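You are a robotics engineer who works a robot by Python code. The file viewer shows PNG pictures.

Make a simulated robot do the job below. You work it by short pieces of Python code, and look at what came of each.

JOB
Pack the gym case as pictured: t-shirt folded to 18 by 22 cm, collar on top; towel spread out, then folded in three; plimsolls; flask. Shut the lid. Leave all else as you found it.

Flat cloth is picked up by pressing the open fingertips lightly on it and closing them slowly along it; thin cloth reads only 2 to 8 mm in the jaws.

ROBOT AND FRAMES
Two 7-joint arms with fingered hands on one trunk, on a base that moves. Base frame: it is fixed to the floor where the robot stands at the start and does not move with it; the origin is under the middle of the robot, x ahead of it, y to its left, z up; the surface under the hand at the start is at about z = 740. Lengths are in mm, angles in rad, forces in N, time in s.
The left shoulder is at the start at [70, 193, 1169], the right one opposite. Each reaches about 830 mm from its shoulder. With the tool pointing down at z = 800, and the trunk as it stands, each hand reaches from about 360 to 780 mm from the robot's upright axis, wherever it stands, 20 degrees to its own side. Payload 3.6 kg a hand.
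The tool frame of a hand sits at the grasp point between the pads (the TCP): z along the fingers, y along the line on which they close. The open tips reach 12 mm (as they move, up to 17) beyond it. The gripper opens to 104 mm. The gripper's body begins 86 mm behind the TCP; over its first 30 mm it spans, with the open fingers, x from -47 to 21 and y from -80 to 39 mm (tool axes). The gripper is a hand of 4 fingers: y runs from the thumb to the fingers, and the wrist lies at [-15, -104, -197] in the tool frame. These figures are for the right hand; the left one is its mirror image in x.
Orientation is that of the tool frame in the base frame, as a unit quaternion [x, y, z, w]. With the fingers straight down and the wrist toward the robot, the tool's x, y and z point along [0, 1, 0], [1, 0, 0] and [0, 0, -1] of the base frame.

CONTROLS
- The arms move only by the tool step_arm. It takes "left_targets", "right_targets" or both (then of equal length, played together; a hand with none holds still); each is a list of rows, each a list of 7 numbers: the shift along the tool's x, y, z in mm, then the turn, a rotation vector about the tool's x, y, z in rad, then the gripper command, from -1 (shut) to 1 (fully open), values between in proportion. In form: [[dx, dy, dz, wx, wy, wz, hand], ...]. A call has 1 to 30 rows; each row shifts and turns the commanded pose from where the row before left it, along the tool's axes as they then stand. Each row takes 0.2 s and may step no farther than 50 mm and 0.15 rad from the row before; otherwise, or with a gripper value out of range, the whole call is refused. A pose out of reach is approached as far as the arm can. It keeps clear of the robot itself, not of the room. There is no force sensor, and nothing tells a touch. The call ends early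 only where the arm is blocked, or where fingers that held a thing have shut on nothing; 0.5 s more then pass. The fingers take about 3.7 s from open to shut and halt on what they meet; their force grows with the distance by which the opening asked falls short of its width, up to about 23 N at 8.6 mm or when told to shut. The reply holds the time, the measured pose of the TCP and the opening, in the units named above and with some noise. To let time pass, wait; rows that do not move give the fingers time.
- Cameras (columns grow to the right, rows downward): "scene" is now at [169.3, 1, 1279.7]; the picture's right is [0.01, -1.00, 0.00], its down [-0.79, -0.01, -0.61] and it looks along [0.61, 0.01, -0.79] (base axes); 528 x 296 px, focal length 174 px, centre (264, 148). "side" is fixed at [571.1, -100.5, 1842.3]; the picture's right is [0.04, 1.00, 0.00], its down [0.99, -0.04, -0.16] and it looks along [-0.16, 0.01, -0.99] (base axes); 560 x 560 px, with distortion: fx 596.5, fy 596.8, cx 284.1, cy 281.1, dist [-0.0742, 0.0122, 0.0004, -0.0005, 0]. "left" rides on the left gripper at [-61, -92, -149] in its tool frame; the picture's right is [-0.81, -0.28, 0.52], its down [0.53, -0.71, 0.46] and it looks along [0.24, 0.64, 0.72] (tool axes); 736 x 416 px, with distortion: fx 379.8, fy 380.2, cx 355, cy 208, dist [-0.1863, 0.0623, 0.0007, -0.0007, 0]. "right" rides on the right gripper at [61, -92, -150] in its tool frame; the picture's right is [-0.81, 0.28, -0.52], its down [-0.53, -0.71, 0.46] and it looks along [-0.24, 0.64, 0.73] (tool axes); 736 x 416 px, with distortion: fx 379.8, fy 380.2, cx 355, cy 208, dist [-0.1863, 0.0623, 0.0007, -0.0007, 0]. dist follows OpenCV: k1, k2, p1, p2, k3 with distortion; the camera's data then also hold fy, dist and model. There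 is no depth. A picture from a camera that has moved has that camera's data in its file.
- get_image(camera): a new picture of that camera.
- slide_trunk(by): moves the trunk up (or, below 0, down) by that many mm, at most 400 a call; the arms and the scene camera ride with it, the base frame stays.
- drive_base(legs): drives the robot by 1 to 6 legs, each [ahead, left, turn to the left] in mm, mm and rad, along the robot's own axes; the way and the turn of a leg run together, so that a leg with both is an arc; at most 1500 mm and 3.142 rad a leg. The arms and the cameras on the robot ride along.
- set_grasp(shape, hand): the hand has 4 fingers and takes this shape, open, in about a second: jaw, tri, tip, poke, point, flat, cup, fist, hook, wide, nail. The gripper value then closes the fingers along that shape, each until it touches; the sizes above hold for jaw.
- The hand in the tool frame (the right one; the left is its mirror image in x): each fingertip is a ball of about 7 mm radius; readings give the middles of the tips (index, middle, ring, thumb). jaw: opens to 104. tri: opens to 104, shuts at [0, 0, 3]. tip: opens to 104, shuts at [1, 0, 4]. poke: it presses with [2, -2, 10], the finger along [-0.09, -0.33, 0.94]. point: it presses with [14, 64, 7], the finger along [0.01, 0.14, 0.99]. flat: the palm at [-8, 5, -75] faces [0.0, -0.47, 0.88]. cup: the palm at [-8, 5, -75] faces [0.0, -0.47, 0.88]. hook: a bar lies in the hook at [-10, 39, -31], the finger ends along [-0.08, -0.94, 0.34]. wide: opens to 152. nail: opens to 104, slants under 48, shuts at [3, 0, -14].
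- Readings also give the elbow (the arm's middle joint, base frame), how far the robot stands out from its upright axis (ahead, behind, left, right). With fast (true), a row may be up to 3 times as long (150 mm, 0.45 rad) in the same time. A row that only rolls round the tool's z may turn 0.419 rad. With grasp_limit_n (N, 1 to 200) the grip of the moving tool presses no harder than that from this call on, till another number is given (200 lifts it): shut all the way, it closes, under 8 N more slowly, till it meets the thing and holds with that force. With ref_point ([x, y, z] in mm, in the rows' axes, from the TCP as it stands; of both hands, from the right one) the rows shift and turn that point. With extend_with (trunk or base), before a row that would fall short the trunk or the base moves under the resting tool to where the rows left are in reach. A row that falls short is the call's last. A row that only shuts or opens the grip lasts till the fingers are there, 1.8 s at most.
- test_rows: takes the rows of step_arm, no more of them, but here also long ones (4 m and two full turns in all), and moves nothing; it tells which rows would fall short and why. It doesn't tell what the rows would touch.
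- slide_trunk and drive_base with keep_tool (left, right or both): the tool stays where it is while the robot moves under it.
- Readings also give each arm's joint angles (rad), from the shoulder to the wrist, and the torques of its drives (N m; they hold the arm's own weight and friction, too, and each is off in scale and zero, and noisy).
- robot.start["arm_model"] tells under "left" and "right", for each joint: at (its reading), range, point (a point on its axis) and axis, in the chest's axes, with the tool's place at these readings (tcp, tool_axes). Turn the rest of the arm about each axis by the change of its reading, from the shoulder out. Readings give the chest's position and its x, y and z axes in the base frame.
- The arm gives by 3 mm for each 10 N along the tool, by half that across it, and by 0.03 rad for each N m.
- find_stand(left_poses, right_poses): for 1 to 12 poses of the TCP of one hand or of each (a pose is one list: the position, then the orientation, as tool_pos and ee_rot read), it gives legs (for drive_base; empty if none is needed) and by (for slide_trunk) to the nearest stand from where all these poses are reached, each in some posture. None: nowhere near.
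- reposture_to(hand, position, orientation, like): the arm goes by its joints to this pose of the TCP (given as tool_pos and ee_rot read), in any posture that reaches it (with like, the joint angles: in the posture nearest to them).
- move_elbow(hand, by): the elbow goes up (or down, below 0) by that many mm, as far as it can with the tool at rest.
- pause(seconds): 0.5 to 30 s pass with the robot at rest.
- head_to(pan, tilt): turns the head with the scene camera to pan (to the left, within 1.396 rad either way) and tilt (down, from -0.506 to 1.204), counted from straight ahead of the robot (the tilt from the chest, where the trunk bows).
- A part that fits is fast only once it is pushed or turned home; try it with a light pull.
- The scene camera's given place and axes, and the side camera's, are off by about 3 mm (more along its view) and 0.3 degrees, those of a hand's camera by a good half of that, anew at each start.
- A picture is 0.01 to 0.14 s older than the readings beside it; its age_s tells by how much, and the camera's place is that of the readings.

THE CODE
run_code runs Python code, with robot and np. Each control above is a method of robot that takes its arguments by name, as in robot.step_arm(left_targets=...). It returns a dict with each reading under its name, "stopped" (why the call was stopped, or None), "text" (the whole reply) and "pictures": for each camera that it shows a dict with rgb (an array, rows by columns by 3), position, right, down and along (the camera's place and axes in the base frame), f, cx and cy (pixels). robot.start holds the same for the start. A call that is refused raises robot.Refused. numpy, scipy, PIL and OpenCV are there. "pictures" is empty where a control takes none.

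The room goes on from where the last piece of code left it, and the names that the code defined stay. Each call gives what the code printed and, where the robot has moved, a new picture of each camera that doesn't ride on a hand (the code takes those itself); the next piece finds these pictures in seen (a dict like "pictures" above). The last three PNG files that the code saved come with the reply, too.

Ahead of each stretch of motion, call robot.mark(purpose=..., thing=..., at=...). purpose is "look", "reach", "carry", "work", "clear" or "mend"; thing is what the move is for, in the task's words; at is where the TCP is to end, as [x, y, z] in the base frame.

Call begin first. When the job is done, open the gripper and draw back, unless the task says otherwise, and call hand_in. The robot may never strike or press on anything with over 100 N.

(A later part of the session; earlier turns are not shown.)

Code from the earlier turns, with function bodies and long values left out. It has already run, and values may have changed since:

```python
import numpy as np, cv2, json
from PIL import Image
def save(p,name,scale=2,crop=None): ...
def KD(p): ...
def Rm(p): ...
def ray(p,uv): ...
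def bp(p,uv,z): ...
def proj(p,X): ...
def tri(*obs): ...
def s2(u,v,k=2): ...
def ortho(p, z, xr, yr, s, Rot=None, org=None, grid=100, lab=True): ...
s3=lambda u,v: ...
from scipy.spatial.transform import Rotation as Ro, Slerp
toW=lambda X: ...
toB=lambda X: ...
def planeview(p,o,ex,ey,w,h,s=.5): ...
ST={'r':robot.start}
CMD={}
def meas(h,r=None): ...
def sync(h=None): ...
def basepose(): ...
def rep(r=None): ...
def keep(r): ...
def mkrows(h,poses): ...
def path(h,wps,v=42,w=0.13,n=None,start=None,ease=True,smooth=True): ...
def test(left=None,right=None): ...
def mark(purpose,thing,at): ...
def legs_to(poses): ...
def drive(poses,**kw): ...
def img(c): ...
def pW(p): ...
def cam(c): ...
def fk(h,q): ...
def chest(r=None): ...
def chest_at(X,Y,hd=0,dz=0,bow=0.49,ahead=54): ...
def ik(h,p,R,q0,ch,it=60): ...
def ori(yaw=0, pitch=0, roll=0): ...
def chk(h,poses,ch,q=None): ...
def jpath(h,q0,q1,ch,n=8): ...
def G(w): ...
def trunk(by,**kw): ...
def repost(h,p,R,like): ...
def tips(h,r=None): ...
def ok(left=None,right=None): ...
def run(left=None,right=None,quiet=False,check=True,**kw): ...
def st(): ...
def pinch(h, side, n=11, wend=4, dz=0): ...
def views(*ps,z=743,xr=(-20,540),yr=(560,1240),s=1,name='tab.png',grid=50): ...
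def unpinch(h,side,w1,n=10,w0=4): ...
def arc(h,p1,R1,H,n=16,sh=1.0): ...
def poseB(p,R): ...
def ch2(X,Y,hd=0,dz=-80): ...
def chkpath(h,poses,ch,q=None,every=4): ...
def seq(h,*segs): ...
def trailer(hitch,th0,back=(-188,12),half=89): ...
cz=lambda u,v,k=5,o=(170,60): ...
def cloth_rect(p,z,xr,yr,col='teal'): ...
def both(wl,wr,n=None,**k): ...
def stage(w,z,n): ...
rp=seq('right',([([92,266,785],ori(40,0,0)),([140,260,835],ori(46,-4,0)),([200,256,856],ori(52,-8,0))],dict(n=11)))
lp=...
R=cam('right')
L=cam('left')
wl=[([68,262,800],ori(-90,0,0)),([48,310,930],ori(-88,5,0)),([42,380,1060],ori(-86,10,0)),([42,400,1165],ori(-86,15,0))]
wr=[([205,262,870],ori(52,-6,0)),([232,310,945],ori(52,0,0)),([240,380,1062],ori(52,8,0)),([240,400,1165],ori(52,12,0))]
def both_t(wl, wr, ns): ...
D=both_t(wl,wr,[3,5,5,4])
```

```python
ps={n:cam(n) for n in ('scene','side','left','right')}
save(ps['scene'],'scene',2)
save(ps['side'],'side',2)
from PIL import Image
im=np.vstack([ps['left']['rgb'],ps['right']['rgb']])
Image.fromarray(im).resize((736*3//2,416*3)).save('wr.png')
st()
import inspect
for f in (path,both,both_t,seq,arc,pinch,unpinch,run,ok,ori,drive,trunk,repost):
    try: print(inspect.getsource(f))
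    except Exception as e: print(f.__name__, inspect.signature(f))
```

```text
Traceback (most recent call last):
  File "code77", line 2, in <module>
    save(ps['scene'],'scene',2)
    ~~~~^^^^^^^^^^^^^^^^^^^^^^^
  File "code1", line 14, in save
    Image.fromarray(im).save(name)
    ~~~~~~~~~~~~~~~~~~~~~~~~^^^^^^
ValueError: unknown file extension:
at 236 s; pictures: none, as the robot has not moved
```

```python
save(ps['scene'],'scene.png',2)
save(ps['side'],'side.png',2)
from PIL import Image
im=np.vstack([ps['left']['rgb'],ps['right']['rgb']])
Image.fromarray(im).resize((736*3//2,416*3)).save('wr.png')
import inspect
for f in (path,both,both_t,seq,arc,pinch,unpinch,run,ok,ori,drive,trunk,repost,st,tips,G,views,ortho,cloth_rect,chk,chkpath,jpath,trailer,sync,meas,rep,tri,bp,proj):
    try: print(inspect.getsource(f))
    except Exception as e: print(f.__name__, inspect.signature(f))
st()
```

```text
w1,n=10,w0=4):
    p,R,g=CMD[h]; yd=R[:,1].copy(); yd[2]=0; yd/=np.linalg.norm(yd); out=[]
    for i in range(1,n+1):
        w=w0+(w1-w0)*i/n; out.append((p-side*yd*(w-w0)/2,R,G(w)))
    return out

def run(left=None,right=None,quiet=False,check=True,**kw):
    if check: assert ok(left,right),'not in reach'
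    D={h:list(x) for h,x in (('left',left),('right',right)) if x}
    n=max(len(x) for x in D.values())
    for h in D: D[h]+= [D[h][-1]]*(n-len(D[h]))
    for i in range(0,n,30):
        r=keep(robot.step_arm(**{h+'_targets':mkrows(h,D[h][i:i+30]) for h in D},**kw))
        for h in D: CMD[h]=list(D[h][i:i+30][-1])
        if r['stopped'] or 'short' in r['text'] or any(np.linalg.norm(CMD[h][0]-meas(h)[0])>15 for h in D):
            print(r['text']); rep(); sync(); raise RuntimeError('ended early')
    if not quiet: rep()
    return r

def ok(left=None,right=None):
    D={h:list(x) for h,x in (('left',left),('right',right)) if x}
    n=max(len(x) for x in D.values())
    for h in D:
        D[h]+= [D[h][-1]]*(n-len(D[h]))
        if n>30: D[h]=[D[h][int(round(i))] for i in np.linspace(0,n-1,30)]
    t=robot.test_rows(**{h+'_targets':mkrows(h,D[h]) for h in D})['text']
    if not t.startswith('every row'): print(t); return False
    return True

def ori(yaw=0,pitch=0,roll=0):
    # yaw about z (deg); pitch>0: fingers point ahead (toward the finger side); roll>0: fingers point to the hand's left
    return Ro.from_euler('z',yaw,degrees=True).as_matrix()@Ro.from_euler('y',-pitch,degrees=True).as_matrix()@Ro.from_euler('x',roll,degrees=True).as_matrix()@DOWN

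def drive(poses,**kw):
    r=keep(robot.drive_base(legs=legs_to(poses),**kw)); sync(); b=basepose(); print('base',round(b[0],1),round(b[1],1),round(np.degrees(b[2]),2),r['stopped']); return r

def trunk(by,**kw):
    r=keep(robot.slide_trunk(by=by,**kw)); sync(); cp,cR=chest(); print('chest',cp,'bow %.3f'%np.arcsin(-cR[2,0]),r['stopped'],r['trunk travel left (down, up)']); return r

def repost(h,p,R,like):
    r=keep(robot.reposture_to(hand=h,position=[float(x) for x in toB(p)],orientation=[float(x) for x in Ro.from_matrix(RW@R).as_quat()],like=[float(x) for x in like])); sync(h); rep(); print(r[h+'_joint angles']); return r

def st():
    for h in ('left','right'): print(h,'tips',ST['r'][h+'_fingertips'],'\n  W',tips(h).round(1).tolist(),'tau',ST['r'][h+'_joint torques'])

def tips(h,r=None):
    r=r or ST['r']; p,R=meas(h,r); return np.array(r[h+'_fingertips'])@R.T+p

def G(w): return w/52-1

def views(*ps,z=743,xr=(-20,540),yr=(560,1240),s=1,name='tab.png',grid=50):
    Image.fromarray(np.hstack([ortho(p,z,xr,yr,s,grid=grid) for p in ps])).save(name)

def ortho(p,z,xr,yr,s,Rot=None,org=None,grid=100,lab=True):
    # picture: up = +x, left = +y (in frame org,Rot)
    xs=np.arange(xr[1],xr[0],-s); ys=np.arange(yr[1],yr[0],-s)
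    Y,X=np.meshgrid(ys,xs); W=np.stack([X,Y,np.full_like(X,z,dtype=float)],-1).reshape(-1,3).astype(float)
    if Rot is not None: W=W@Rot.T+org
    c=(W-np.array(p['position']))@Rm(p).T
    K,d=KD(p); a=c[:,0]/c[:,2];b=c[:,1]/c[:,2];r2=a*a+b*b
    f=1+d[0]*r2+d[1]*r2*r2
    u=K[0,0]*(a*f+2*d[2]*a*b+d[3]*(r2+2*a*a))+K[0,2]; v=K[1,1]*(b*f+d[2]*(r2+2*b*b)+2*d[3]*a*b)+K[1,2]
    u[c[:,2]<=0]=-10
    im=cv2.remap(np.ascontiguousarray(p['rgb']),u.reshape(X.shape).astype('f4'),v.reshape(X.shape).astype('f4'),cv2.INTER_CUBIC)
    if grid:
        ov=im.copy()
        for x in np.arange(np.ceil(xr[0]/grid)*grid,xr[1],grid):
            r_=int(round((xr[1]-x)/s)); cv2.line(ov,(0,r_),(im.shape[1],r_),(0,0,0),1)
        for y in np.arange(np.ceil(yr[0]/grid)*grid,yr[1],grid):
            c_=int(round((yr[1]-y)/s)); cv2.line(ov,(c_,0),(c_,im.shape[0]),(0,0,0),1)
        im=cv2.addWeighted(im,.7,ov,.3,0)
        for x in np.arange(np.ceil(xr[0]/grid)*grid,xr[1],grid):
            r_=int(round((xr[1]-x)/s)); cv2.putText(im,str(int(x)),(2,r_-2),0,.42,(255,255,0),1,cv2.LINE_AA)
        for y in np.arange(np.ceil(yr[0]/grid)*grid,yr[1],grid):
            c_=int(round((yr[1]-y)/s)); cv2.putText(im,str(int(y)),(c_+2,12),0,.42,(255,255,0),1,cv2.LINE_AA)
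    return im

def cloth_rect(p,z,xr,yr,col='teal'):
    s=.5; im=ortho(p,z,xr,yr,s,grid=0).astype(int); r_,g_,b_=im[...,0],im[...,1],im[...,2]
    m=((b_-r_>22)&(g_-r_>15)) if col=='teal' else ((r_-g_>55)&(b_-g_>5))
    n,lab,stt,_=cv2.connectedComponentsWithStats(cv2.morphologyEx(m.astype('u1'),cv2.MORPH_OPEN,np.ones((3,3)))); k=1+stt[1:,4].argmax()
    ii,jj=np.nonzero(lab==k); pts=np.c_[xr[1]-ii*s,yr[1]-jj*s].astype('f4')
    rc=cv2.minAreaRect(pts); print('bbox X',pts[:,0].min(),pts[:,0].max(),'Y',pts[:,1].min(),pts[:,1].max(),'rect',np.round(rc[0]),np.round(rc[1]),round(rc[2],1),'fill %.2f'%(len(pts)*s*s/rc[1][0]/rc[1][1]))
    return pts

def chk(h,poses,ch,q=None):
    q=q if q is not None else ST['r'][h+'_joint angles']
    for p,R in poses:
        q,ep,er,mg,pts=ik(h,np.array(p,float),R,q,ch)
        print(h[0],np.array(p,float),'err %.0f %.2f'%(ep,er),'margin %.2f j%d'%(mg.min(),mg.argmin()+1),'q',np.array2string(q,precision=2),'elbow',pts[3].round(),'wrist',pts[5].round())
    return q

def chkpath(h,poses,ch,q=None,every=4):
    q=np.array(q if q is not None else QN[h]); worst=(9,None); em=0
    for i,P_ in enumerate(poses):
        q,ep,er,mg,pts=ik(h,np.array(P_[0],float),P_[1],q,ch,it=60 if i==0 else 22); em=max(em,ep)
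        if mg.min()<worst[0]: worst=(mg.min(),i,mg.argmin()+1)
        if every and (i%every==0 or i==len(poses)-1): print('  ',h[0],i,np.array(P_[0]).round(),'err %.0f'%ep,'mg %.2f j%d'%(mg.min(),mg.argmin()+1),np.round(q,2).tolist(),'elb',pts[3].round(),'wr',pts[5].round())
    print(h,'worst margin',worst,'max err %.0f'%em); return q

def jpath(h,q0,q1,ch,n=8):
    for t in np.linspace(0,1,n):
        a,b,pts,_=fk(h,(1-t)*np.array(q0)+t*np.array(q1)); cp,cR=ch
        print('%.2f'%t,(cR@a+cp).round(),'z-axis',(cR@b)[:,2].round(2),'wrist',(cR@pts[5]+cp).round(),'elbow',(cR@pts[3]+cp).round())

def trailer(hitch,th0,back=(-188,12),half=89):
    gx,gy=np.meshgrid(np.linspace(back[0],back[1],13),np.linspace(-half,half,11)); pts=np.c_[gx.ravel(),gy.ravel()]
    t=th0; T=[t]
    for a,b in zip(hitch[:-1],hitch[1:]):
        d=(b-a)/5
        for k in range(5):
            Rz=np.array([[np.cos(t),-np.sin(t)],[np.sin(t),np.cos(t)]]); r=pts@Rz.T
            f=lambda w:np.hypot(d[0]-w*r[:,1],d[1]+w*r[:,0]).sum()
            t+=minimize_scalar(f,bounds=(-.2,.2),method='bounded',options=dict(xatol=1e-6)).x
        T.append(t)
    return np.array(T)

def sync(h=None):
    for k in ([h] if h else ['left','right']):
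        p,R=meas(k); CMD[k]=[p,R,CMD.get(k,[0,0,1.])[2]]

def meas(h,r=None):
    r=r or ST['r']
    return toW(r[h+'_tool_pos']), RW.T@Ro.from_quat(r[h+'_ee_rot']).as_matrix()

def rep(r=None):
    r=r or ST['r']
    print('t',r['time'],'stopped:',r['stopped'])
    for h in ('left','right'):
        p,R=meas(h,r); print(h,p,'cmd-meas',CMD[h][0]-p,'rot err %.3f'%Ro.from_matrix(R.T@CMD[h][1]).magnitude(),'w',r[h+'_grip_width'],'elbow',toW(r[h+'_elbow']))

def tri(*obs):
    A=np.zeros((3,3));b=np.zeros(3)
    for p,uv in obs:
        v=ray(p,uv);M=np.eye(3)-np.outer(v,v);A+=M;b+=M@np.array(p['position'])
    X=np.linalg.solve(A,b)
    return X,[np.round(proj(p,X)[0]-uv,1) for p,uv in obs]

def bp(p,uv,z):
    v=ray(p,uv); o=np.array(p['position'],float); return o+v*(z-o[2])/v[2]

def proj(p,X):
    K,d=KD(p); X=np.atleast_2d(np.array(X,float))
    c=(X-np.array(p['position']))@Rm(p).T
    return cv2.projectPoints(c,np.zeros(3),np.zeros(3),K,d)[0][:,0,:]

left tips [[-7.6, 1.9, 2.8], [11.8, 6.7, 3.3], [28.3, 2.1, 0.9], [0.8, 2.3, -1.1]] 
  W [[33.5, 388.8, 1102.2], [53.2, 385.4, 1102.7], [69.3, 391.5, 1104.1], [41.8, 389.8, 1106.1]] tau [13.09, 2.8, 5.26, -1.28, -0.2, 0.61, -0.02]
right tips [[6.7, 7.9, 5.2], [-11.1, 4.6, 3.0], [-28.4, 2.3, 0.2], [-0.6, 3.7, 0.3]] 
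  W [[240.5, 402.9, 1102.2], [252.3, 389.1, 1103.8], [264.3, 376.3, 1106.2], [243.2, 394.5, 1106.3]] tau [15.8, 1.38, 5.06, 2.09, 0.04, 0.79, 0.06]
at 236 s; pictures: scene.png, side.png, wr.png
```

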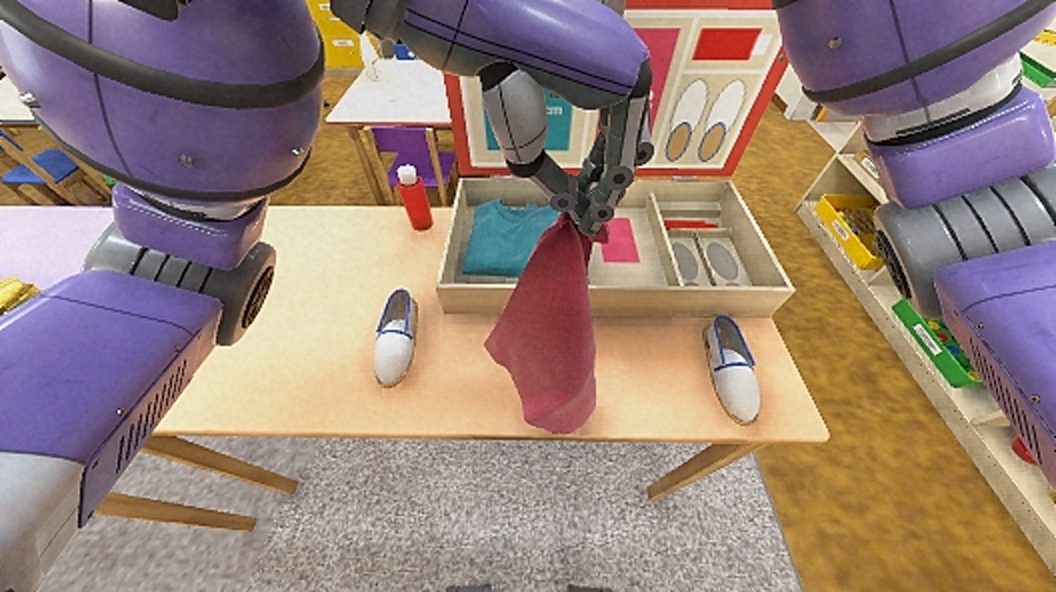

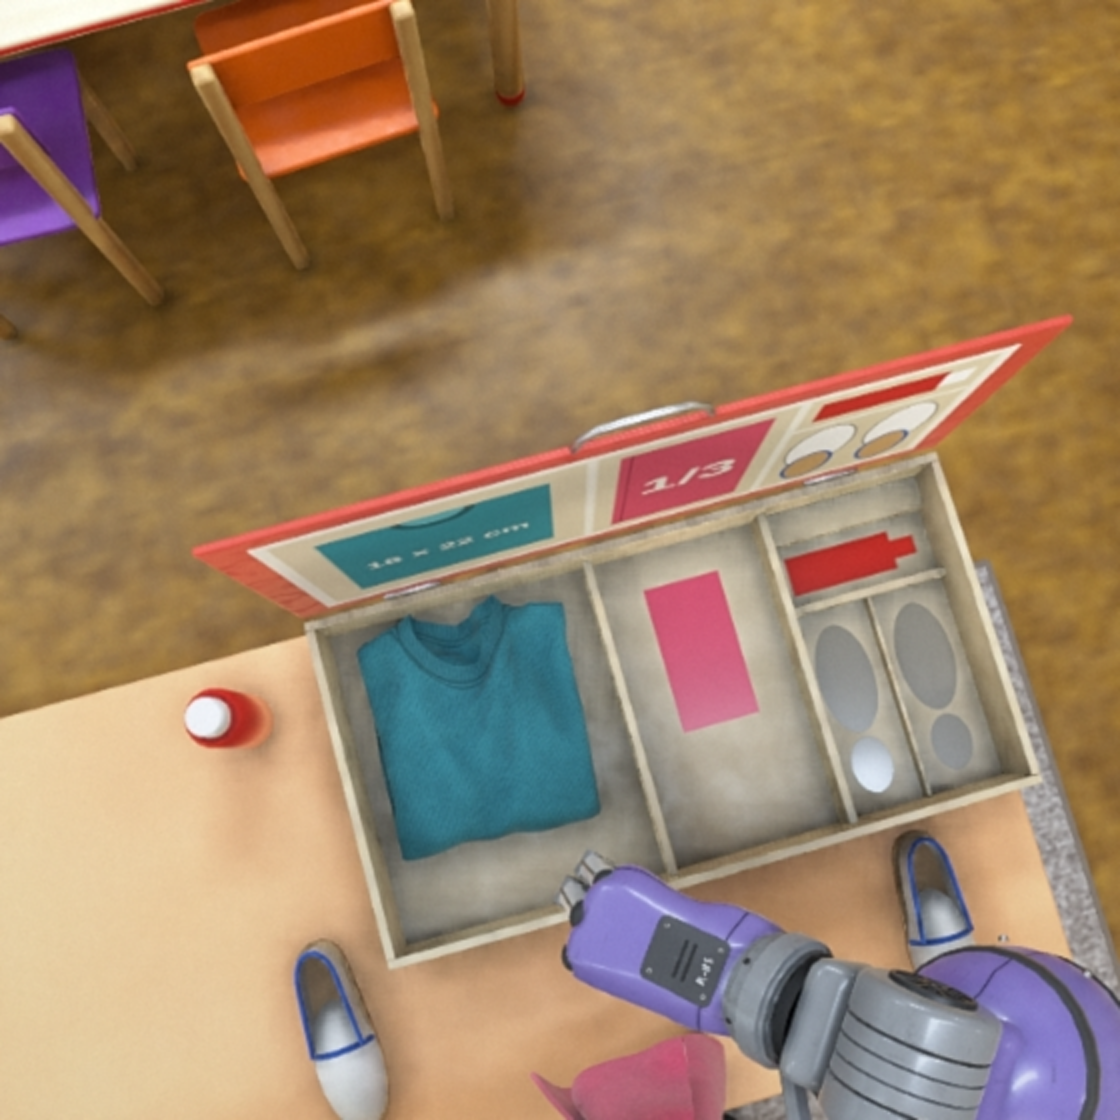

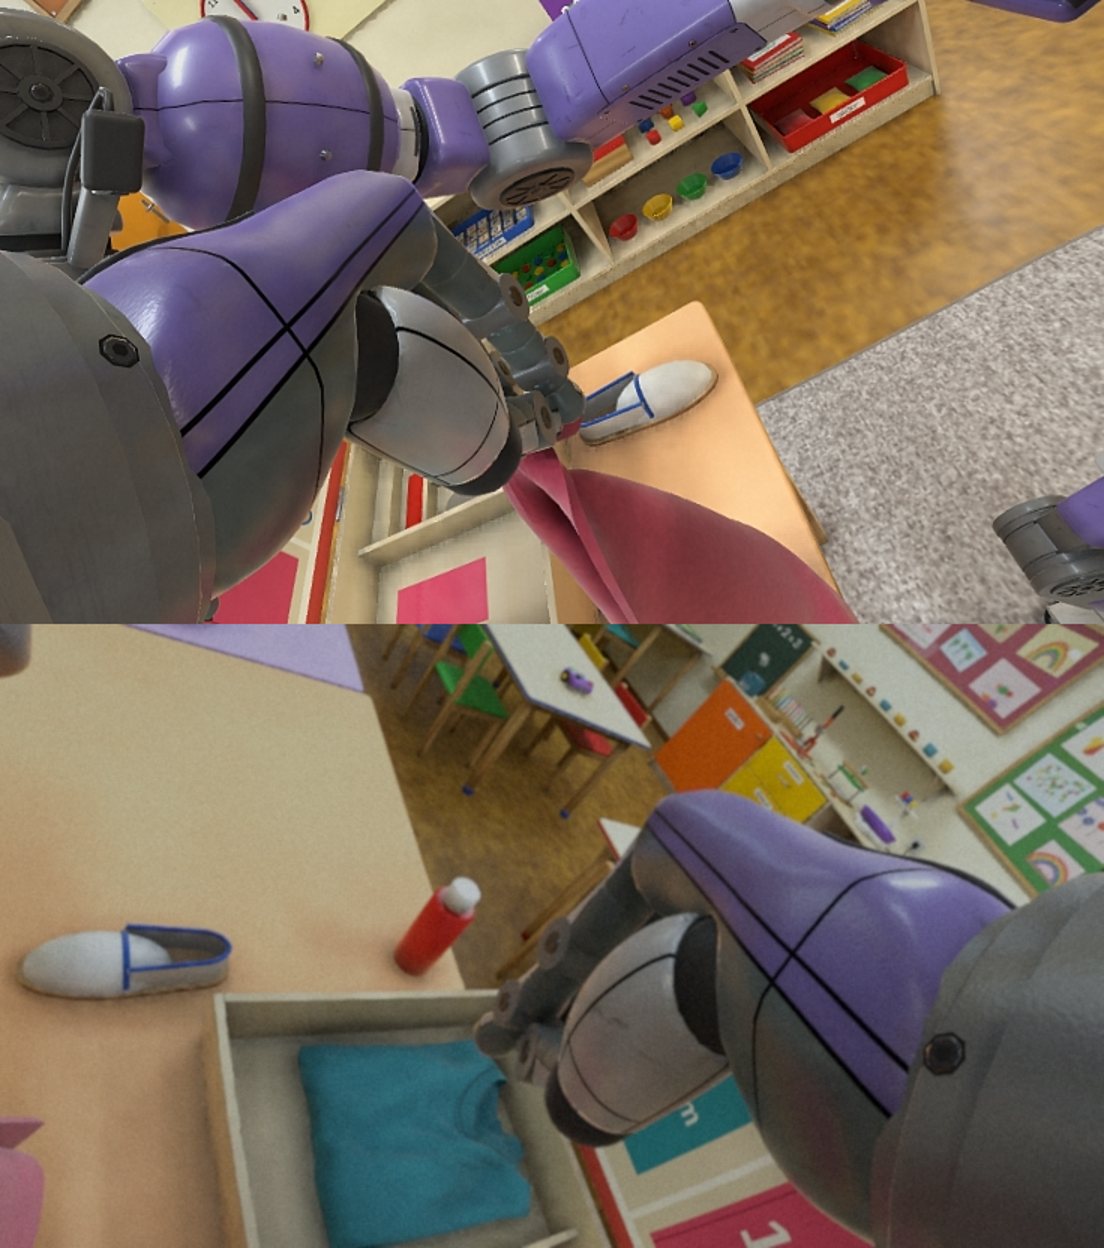

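```python
save(ps['scene'],'a.png',8,(230,90,320,230)) if False else None
Image.fromarray(ps['scene']['rgb'][90:230,230:320]).resize((720,1120),Image.BICUBIC).save('a.png')
Image.fromarray(ps['side']['rgb'][480:560,240:400]).resize((1280,640),Image.BICUBIC).save('b.png')
Image.fromarray(ps['right']['rgb'][300:416,0:120]).resize((720,696),Image.BICUBIC).save('c.png')
for n in ps: print(n, ps[n]['position'])
```

```text
scene [-141.1  423.8 1254.7]
side [ 344.9  387.7 1842.3]
left [ -28.5  507.7 1231.9]
right [ 120.9  338.2 1237.5]
at 236 s; pictures: a.png, b.png, c.png
```

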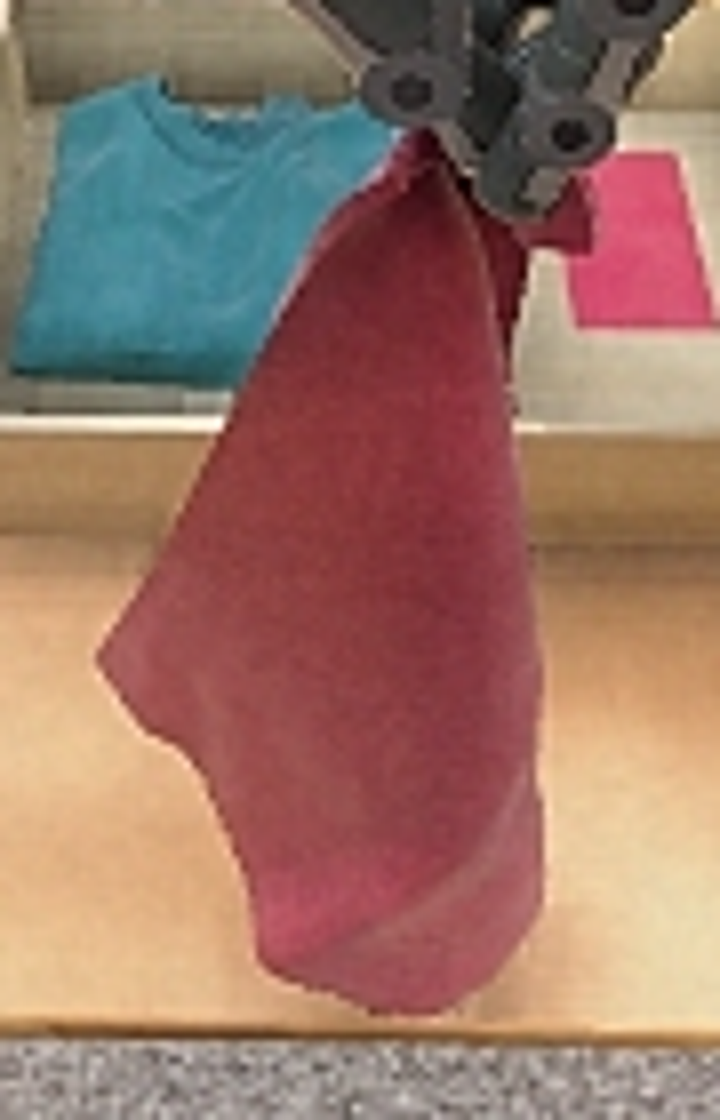

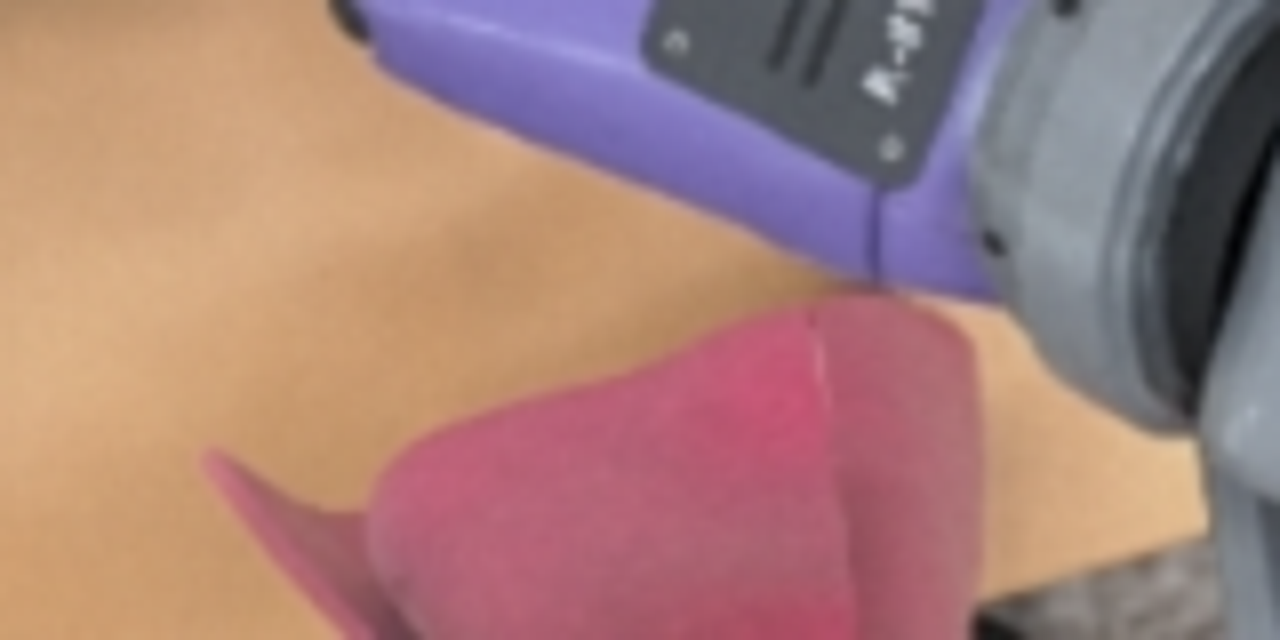

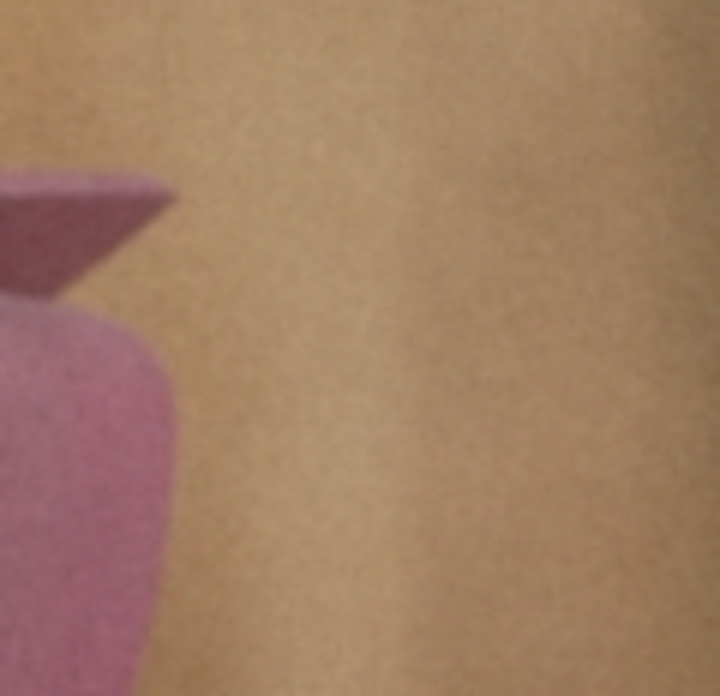

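```python
c1=tri((ps['scene'],cz(97,657,8,(230,90))),(ps['side'],cz(205,455,8,(240,480))),(ps['right'],cz(178,195,6,(0,300))))
print(c1, np.linalg.norm(c1[0]-meas('left')[0]))
for uv in [(262,965),(400,1012),(540,910),(535,770)]:
    print(uv,[bp(ps['scene'],cz(*uv,8,(230,90)),z).round() for z in (743,780,820,860)])
for uv in [(812,315),(850,600),(370,520),(975,350),(985,560)]:
    print(uv,[bp(ps['side'],cz(*uv,8,(240,480)),z).round() for z in (743,780,820,860,900)])
Image.fromarray(ps['left']['rgb'][230:416,300:600]).resize((1200,744),Image.BICUBIC).save('a.png')
r=ST['r']; print({k:v for k,v in r.items() if k not in('pictures','text')})
```

```text
(array([102. , 486.7, 828.6]), [array([0.5, 0.6]), array([ 1.1, -0.2]), array([ 2.1, -4. ])]) 298.111201065436
(262, 965) [array([ 26., 430., 743.]), array([ 14., 430., 780.]), array([  1., 429., 820.]), array([-13., 429., 860.])]
(400, 1012) [array([  9., 381., 743.]), array([ -1., 384., 780.]), array([-13., 387., 820.]), array([-25., 391., 860.])]
(540, 910) [array([ 47., 327., 743.]), array([ 33., 334., 780.]), array([ 18., 342., 820.]), array([  4., 349., 860.])]
(535, 770) [array([103., 323., 743.]), array([ 85., 330., 780.]), array([ 66., 338., 820.]), array([ 47., 346., 860.])]
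(812, 315) [array([ 74., 359., 743.]), array([ 83., 360., 780.]), array([ 93., 361., 820.]), array([103., 362., 860.]), array([112., 363., 900.])]
(850, 600) [array([ 12., 369., 743.]), array([ 24., 369., 780.]), array([ 36., 370., 820.]), array([ 48., 371., 860.]), array([ 60., 371., 900.])]
(370, 520) [array([ 58., 466., 743.]), array([ 68., 463., 780.]), array([ 78., 460., 820.]), array([ 89., 457., 860.]), array([ 99., 455., 900.])]
(975, 350) [array([ 56., 327., 743.]), array([ 66., 329., 780.]), array([ 77., 331., 820.]), array([ 87., 333., 860.]), array([ 98., 335., 900.])]
(985, 560) [array([ 12., 337., 743.]), array([ 24., 339., 780.]), array([ 36., 341., 820.]), array([ 48., 343., 860.]), array([ 60., 345., 900.])]
{'stopped': 'stopped in row 15 (right hand): the held thing left the tool; the commanded pose is now the measured one', 'time': 232.1, 'left_tool_pos': [867.7, -33.5, 1104.5], 'left_ee_rot': [-0.151, 0.983, 0.104, -0.016], 'left_grip_width': 1.1, 'left_shape': 'jaw', 'left_fingertips': [[-7.6, 1.9, 2.8], [11.8, 6.7, 3.3], [28.3, 2.1, 0.9], [0.8, 2.3, -1.1]], 'left_joint angles': [1.641, 0.319, -0.517, 2.197, 1.553, -1.688, 0.124], 'left_joint torques': [13.09, 2.8, 5.26, -1.28, -0.2, 0.61, -0.02], 'left_elbow': [940.0, -332.0, 1036.0], 'right_tool_pos': [673.7, -80.3, 1106.0], 'right_ee_rot': [0.974, -0.211, -0.018, 0.081], 'right_grip_width': 0.0, 'right_shape': 'jaw', 'right_fingertips': [[6.7, 7.9, 5.2], [-11.1, 4.6, 3.0], [-28.4, 2.3, 0.2], [-0.6, 3.7, 0.3]], 'right_joint angles': [1.801, 0.449, -0.663, 1.716, 1.248, -1.55, 0.094], 'right_joint torques': [15.8, 1.38, 5.06, 2.09, 0.04, 0.79, 0.06], 'right_elbow': [803.0, 240.0, 1084.0], "left joints allow a turn about the tool's z of": [3.142, -1.047], "right joints allow a turn about the tool's z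 of": [3.142, -1.571], 'trunk travel left (down, up)': [-378.0, 158.0], 'robot x, y, heading': [1221.4, 17.0, -2.907], 'stands out': [610.0, 260.0, 350.0, 390.0], 'chest position': [1167.4, 5.7, 1154.6], 'chest axes': [[-0.8441, -0.1985, -0.4981], [0.229, -0.9734, -0.0001], [-0.4848, -0.1141, 0.8671]], 'head pan, tilt': [0.012, 0.913], 'stopped in row 15 (right hand)': 'the held thing left the tool; the commanded pose is now the measured one'}
at 236 s; pictures: a.png
```

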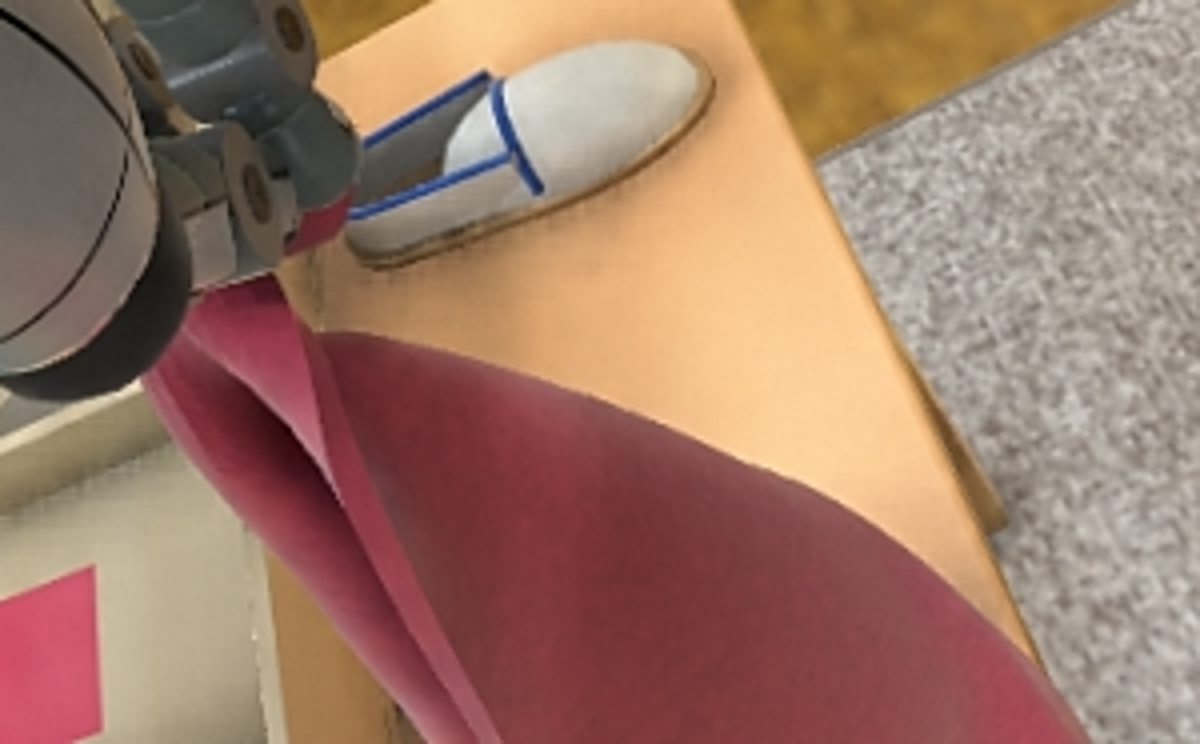

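```python
ch=chest()
print([ (j['range']) for j in robot.start['arm_model']['right']['joints']] if 'joints' in robot.start['arm_model']['right'] else robot.start['arm_model']['right'])
for R1 in (ori(0,0,90),ori(0,0,70),ori(-15,0,70),ori(10,0,60)):
    P=path('right',[((225,270,1060),Slerp([0,1],Ro.from_matrix([CMD['right'][1],R1]))(0.45).as_matrix(),G(30)),((120,270,940),R1,G(44)),((105,385,915),R1,G(44))])
    chkpath('right',P,ch,q=ST['r']['right_joint angles'],every=3)
```

```text
{'at': [0.48363, 2.05931, 0.42638, 1.98147, 1.83207, -1.17094, 0.61401], 'range': [[-1.15192, 2.96706], [-0.40143, 2.56563], [-2.56563, 2.56563], [0.03491, 2.51327], [-2.86234, 2.86234], [-2.00713, 2.00713], [-3.00197, 3.00197]], 'point': [[20.0, -124.6, 0.0], [20.0, -192.6, 0.0], [-0.4, -275.3, 38.9], [-29.5, -462.5, 151.4], [33.8, -434.9, 219.0], [165.2, -331.0, 320.6], [215.0, -331.0, 297.4]], 'axis': [[0.0, -1.0, 0.0], [-0.8853, 0.0, -0.4649], [-0.2182, -0.883, 0.4155], [-0.7399, 0.4273, 0.5195], [0.6705, 0.5305, 0.5187], [0.2432, -0.8177, 0.5218], [0.9066, 0.0004, -0.422]], 'slides': [False, False, False, False, False, False, False], 'tcp': [350.1, -315.9, 195.6], 'tool_axes': [[-0.0001, 1.0, 0.0007], [0.8826, -0.0002, 0.4701], [0.4701, 0.0007, -0.8826]]}
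   r 0 [ 240.  377. 1104.] err 0 mg 0.74 j6 [1.98, 0.66, -0.98, 1.72, 1.49, -1.27, 0.15] elb [  17.   57. 1131.] wr [ 171.  254. 1277.]
   r 3 [ 235.  305. 1086.] err 0 mg 0.80 j4 [1.75, 0.88, -0.81, 1.72, 1.72, -1.16, 0.12] elb [ -35.    3. 1092.] wr [ 176.  144. 1231.]
   r 6 [ 226.  270. 1061.] err 0 mg 0.80 j4 [1.41, 0.94, -0.52, 1.72, 1.85, -1.09, 0.15] elb [ -76.  -13. 1041.] wr [ 167.   82. 1167.]
   r 9 [ 195.  270. 1022.] err 0 mg 0.67 j4 [0.95, 0.84, -0.16, 1.84, 1.83, -1.02, 0.29] elb [-130.    0.  965.] wr [ 127.   66. 1083.]
   r 12 [147. 270. 971.] err 0 mg 0.54 j4 [0.54, 0.59, 0.15, 1.97, 1.79, -1.02, 0.36] elb [-211.   53.  889.] wr [ 61.  64. 988.]
   r 15 [116. 278. 934.] err 0 mg 0.51 j4 [0.34, 0.36, 0.26, 2.01, 1.79, -1.03, 0.37] elb [-269.  114.  855.] wr [ 12.  80. 919.]
   r 18 [105. 385. 915.] err 0 mg 0.41 j4 [0.3, 0.3, -0.05, 2.11, 1.56, -0.77, 0.41] elb [-280.  141.  847.] wr [  1. 188. 900.]
right worst margin (np.float64(0.4062923666524867), 18, np.int64(4)) max err 0
   r 0 [ 240.  375. 1104.] err 0 mg 0.73 j6 [1.98, 0.67, -0.98, 1.73, 1.48, -1.27, 0.16] elb [  16.   56. 1132.] wr [ 170.  253. 1278.]
   r 3 [ 234.  294. 1082.] err 0 mg 0.76 j4 [1.77, 0.92, -0.84, 1.75, 1.68, -1.15, 0.17] elb [ -42.   -5. 1099.] wr [ 168.  143. 1233.]
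   r 6 [ 219.  270. 1050.] err 0 mg 0.69 j4 [1.46, 1.03, -0.65, 1.82, 1.76, -1.01, 0.29] elb [ -89.  -28. 1060.] wr [ 148.   96. 1171.]
   r 9 [169. 270. 994.] err 0 mg 0.48 j4 [0.91, 1.13, -0.35, 2.03, 1.79, -0.74, 0.45] elb [-166.  -48. 1024.] wr [  86.   82. 1083.]
   r 12 [122. 270. 943.] err 0 mg 0.36 j4 [0.34, 0.96, 0.03, 2.15, 1.74, -0.64, 0.54] elb [-248.  -25.  964.] wr [ 20.  79. 999.]
   r 15 [106. 359. 918.] err 0 mg 0.24 j4 [0.42, 0.78, -0.23, 2.27, 1.21, -0.6, 0.9] elb [-238.   15.  917.] wr [  2. 168. 971.]
   r 16 [105. 385. 915.] err 0 mg 0.23 j4 [0.46, 0.7, -0.29, 2.29, 1.06, -0.64, 0.98] elb [-232.   36.  899.] wr [  1. 195. 968.]
right worst margin (np.float64(0.22808225645214986), 16, np.int64(4)) max err 0
   r 0 [ 240.  376. 1104.] err 0 mg 0.74 j6 [1.98, 0.67, -0.98, 1.74, 1.47, -1.27, 0.17] elb [  16.   56. 1132.] wr [ 168.  255. 1277.]
   r 3 [ 235.  300. 1085.] err 0 mg 0.70 j4 [1.78, 0.94, -0.85, 1.82, 1.6, -1.1, 0.25] elb [ -46.   -8. 1100.] wr [ 155.  153. 1233.]
   r 6 [ 223.  270. 1057.] err 0 mg 0.60 j4 [1.49, 1.09, -0.7, 1.92, 1.64, -0.89, 0.43] elb [-100.  -38. 1073.] wr [ 129.  106. 1176.]
   r 9 [ 184.  270. 1009.] err 0 mg 0.38 j4 [1.11, 1.29, -0.62, 2.14, 1.52, -0.5, 0.79] elb [-168.  -65. 1073.] wr [  68.  101. 1099.]
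   r 12 [133. 270. 956.] err 0 mg 0.20 j4 [0.36, 1.35, -0.21, 2.31, 0.73, -0.2, 1.67] elb [-229.  -72. 1066.] wr [  -6.  107. 1020.]
   r 15 [110. 312. 925.] err 0 mg 0.12 j4 [0.22, 0.91, -0.13, 2.4, 0.67, -0.45, 1.49] elb [-274.  -12.  950.] wr [-40. 155. 978.]
   r 17 [105. 385. 915.] err 0 mg 0.08 j4 [0.32, 0.57, -0.29, 2.43, 0.46, -0.69, 1.39] elb [-270.   71.  877.] wr [-45. 228. 968.]
right worst margin (np.float64(0.08497079943037456), 17, np.int64(4)) max err 0
   r 0 [ 240.  372. 1103.] err 0 mg 0.73 j6 [1.98, 0.67, -0.98, 1.72, 1.49, -1.28, 0.15] elb [  15.   54. 1133.] wr [ 171.  251. 1278.]
   r 3 [ 231.  283. 1076.] err 0 mg 0.79 j4 [1.78, 0.93, -0.85, 1.72, 1.71, -1.19, 0.14] elb [ -45.   -7. 1100.] wr [ 172.  133. 1231.]
   r 6 [ 203.  270. 1029.] err 0 mg 0.67 j4 [1.44, 1.06, -0.67, 1.84, 1.79, -1.03, 0.3] elb [ -96.  -32. 1060.] wr [ 144.   97. 1159.]
   r 9 [137. 270. 960.] err 0 mg 0.45 j4 [0.8, 1.19, -0.36, 2.06, 1.86, -0.73, 0.39] elb [-183.  -56. 1033.] wr [  71.   81. 1059.]
   r 12 [109. 311. 924.] err 0 mg 0.34 j4 [0.57, 1.02, -0.24, 2.17, 1.6, -0.69, 0.6] elb [-208.  -32.  978.] wr [  37.  118. 1009.]
   r 14 [105. 385. 915.] err 0 mg 0.27 j4 [0.72, 0.86, -0.47, 2.24, 1.2, -0.71, 0.91] elb [-178.    2.  941.] wr [  33.  191. 1001.]
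right worst margin (np.float64(0.271048414921633), 14, np.int64(4)) max err 0
at 236 s; pictures: none, as the robot has not moved
```

```python
R1=ori(0,0,80)
mark('mend','towel corner that slipped',(105,385,915))
P=path('right',[((215,285,1050),Slerp([0,1],Ro.from_matrix([CMD['right'][1],R1]))(0.45).as_matrix(),G(25)),((122,275,930),R1,G(46))])
run(right=P)
ps={n:cam(n) for n in ('scene','side','left','right')}
save(ps['right'],'a.png',2); save(ps['scene'],'b.png',6,(220,90,370,230)); save(ps['side'],'c.png',6,(240,450,460,560))
```

```text
t 239.9 stopped: None
left [  41.2  391.4 1104.5] cmd-meas [-0.3  0.4  0. ] rot err 0.003 w 1.1 elbow [  41.2  698.7 1036. ]
right [122.  274.2 930.1] cmd-meas [ 0.   0.8 -0.1] rot err 0.001 w 45.4 elbow [-263.7   58.2  884. ]
at 240 s; pictures: scene, side, a.png, b.png, c.png
```

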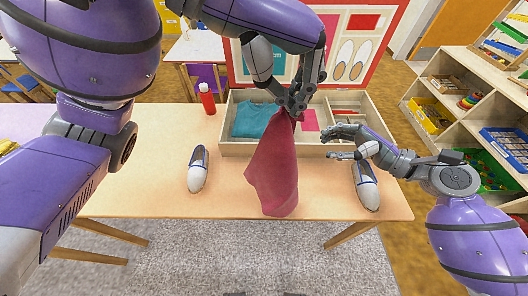

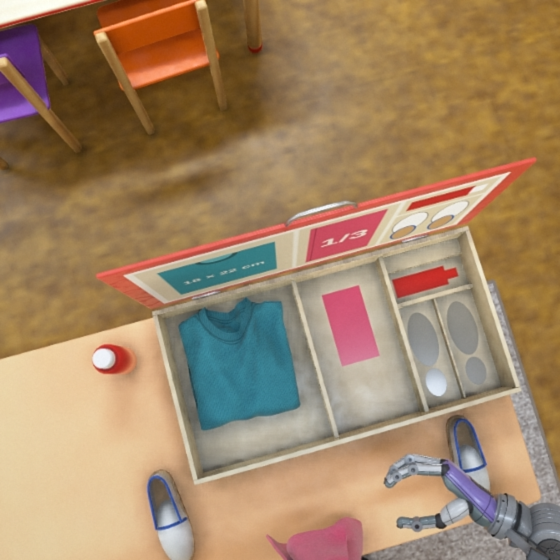

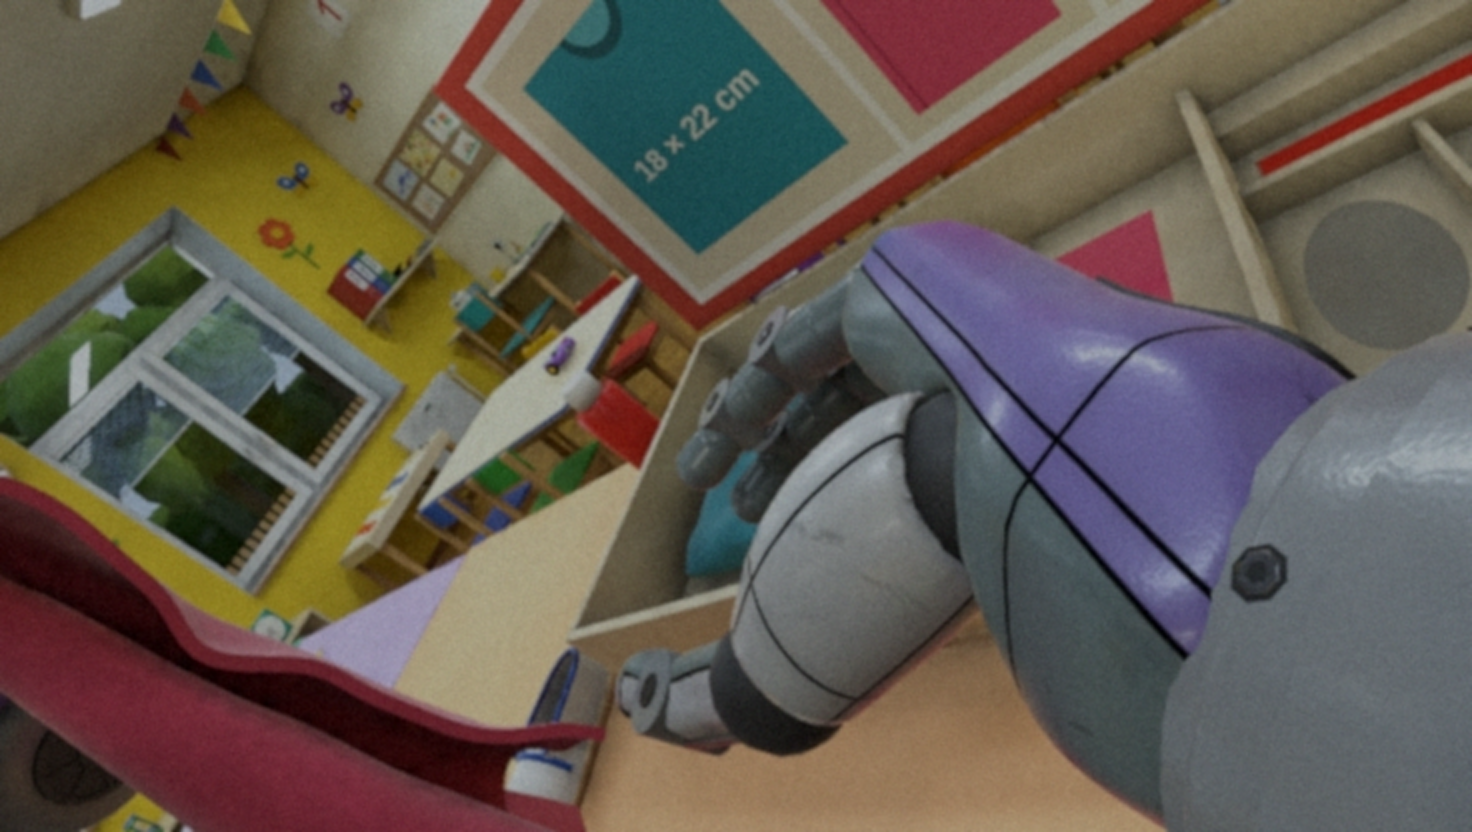

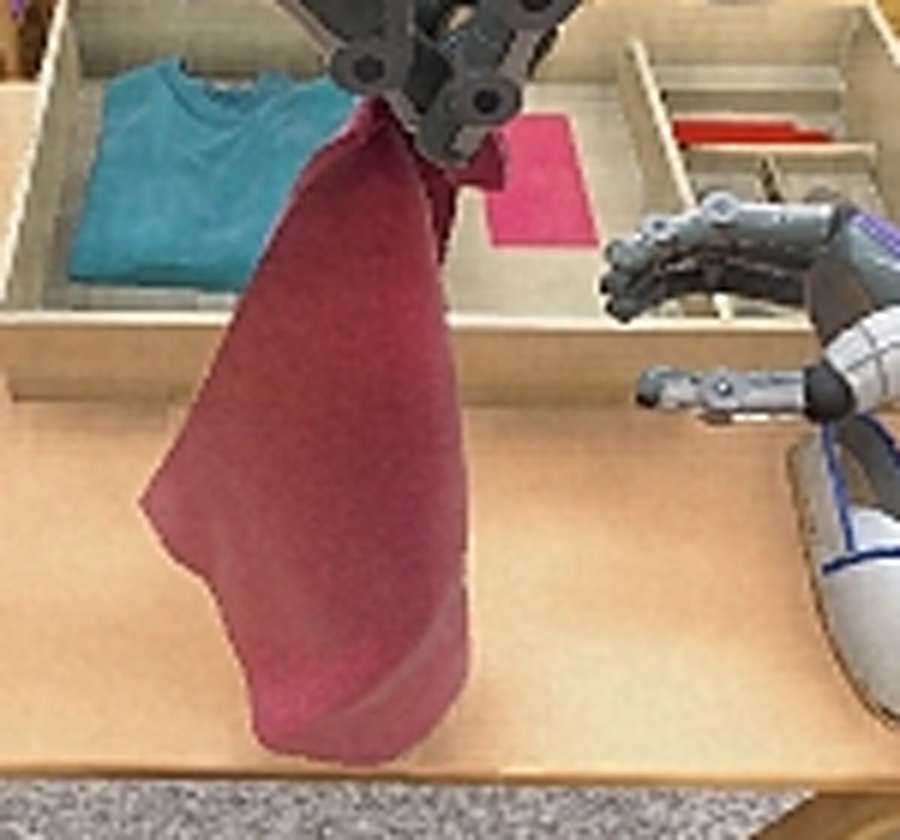

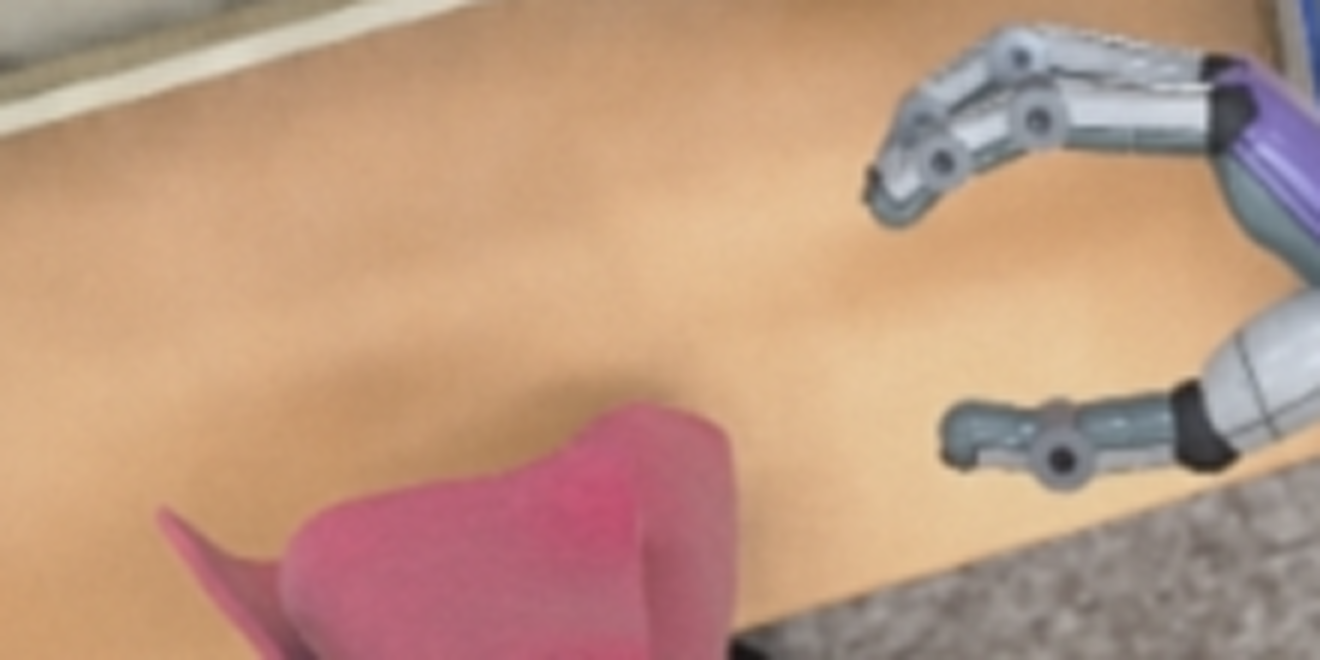

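```python
C=tri((ps['right'],s2(602,733)),(ps['side'],cz(637,415,6,(240,450)))); print(C)
# edge points: intersect right-camera rays with the vertical sheet seen by the side camera
sd=ps['side']; a=ray(sd,cz(637,430,6,(240,450))); b=ray(sd,cz(648,655,6,(240,450))); nrm=np.cross(a,b); o=np.array(sd['position'])
pr=ps['right']; orr=np.array(pr['position'])
for uv in [(602,733),(540,738),(470,735),(400,708),(330,675),(210,660)]:
    v=ray(pr,s2(*uv)); t=(o-orr)@nrm/(v@nrm); print('edge',uv,(orr+t*v).round())
for uv in [(505,775),(580,812),(500,806),(430,780),(350,745)]:
    v=ray(pr,s2(*uv)); print('body',uv,[(orr+(y-orr[1])/v[1]*v).round() for y in (345,365,390,440)])
```

```text
(array([104.6, 357.6, 889.5]), [array([ 3.9, -4.3]), array([-0.3,  2.5])])
edge (602, 733) [101. 358. 891.]
edge (540, 738) [ 91. 362. 909.]
edge (470, 735) [ 82. 366. 929.]
edge (400, 708) [ 80. 369. 952.]
edge (330, 675) [ 78. 371. 974.]
edge (210, 660) [  66.  377. 1004.]
body (505, 775) [array([ 72., 345., 923.]), array([ 76., 365., 914.]), array([ 81., 390., 902.]), array([ 92., 440., 880.])]
body (580, 812) [array([ 73., 345., 896.]), array([ 77., 365., 884.]), array([ 82., 390., 870.]), array([ 92., 440., 841.])]
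body (500, 806) [array([ 64., 345., 920.]), array([ 67., 365., 911.]), array([ 72., 390., 900.]), array([ 80., 440., 877.])]
body (430, 780) [array([ 62., 345., 942.]), array([ 65., 365., 935.]), array([ 69., 390., 926.]), array([ 77., 440., 908.])]
body (350, 745) [array([ 60., 345., 965.]), array([ 63., 365., 960.]), array([ 67., 390., 954.]), array([ 74., 440., 942.])]
at 240 s; pictures: none, as the robot has not moved
```

```python
R2=ori(12,18,82); y=R2[:,1]; z=R2[:,2]; print(R2.round(2))
w0=32; ty=-(w0/2+7.5)
def tcp_for_thumb(t): return np.array(t,float)-ty*y-3*z
pa=tcp_for_thumb((90,338,899)); pb=tcp_for_thumb((81,391,900)); print(pa,pb)
P=path('right',[(pa,R2,G(w0))],v=25); P+=path('right',[(pb,R2,G(w0))],v=16,start=P[-1])
chkpath('right',P,chest(),q=ST['r']['right_joint angles'],every=4)
run(right=P)
ps={n:cam(n) for n in ('scene','side','right')}
save(ps['right'],'a.png',2); save(ps['side'],'c.png',6,(240,450,460,560))
```

```text
[[-0.3  0.9 -0.2]
 [ 0.1  0.2  1. ]
 [ 0.9  0.3 -0.1]]
[112.4 339.7 906.7] [103.4 392.7 907.7]
   r 0 [120. 286. 926.] err 0 mg 0.48 j4 [0.37, 0.45, 0.19, 2.03, 1.71, -1.0, 0.34] elb [-258.   90.  865.] wr [ 23.  86. 937.]
   r 4 [111. 347. 907.] err 0 mg 0.64 j4 [0.45, 0.29, 0.08, 1.87, 1.84, -1.11, -0.11] elb [-235.  139.  845.] wr [ 51. 132. 886.]
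   r 8 [103. 393. 908.] err 0 mg 0.58 j4 [0.43, 0.27, -0.04, 1.94, 1.78, -0.99, -0.08] elb [-241.  148.  842.] wr [ 43. 178. 887.]
right worst margin (np.float64(0.48324746879042735), 0, np.int64(4)) max err 0
t 242.1 stopped: None
left [  41.1  391.4 1104.5] cmd-meas [-0.2  0.4  0. ] rot err 0.000 w 1.1 elbow [  41.2  698.7 1036. ]
right [103.2 392.7 907.6] cmd-meas [0.1 0.1 0.1] rot err 0.005 w 31.7 elbow [-239.5  141.8  844. ]
at 243 s; pictures: scene, side, a.png, c.png
```

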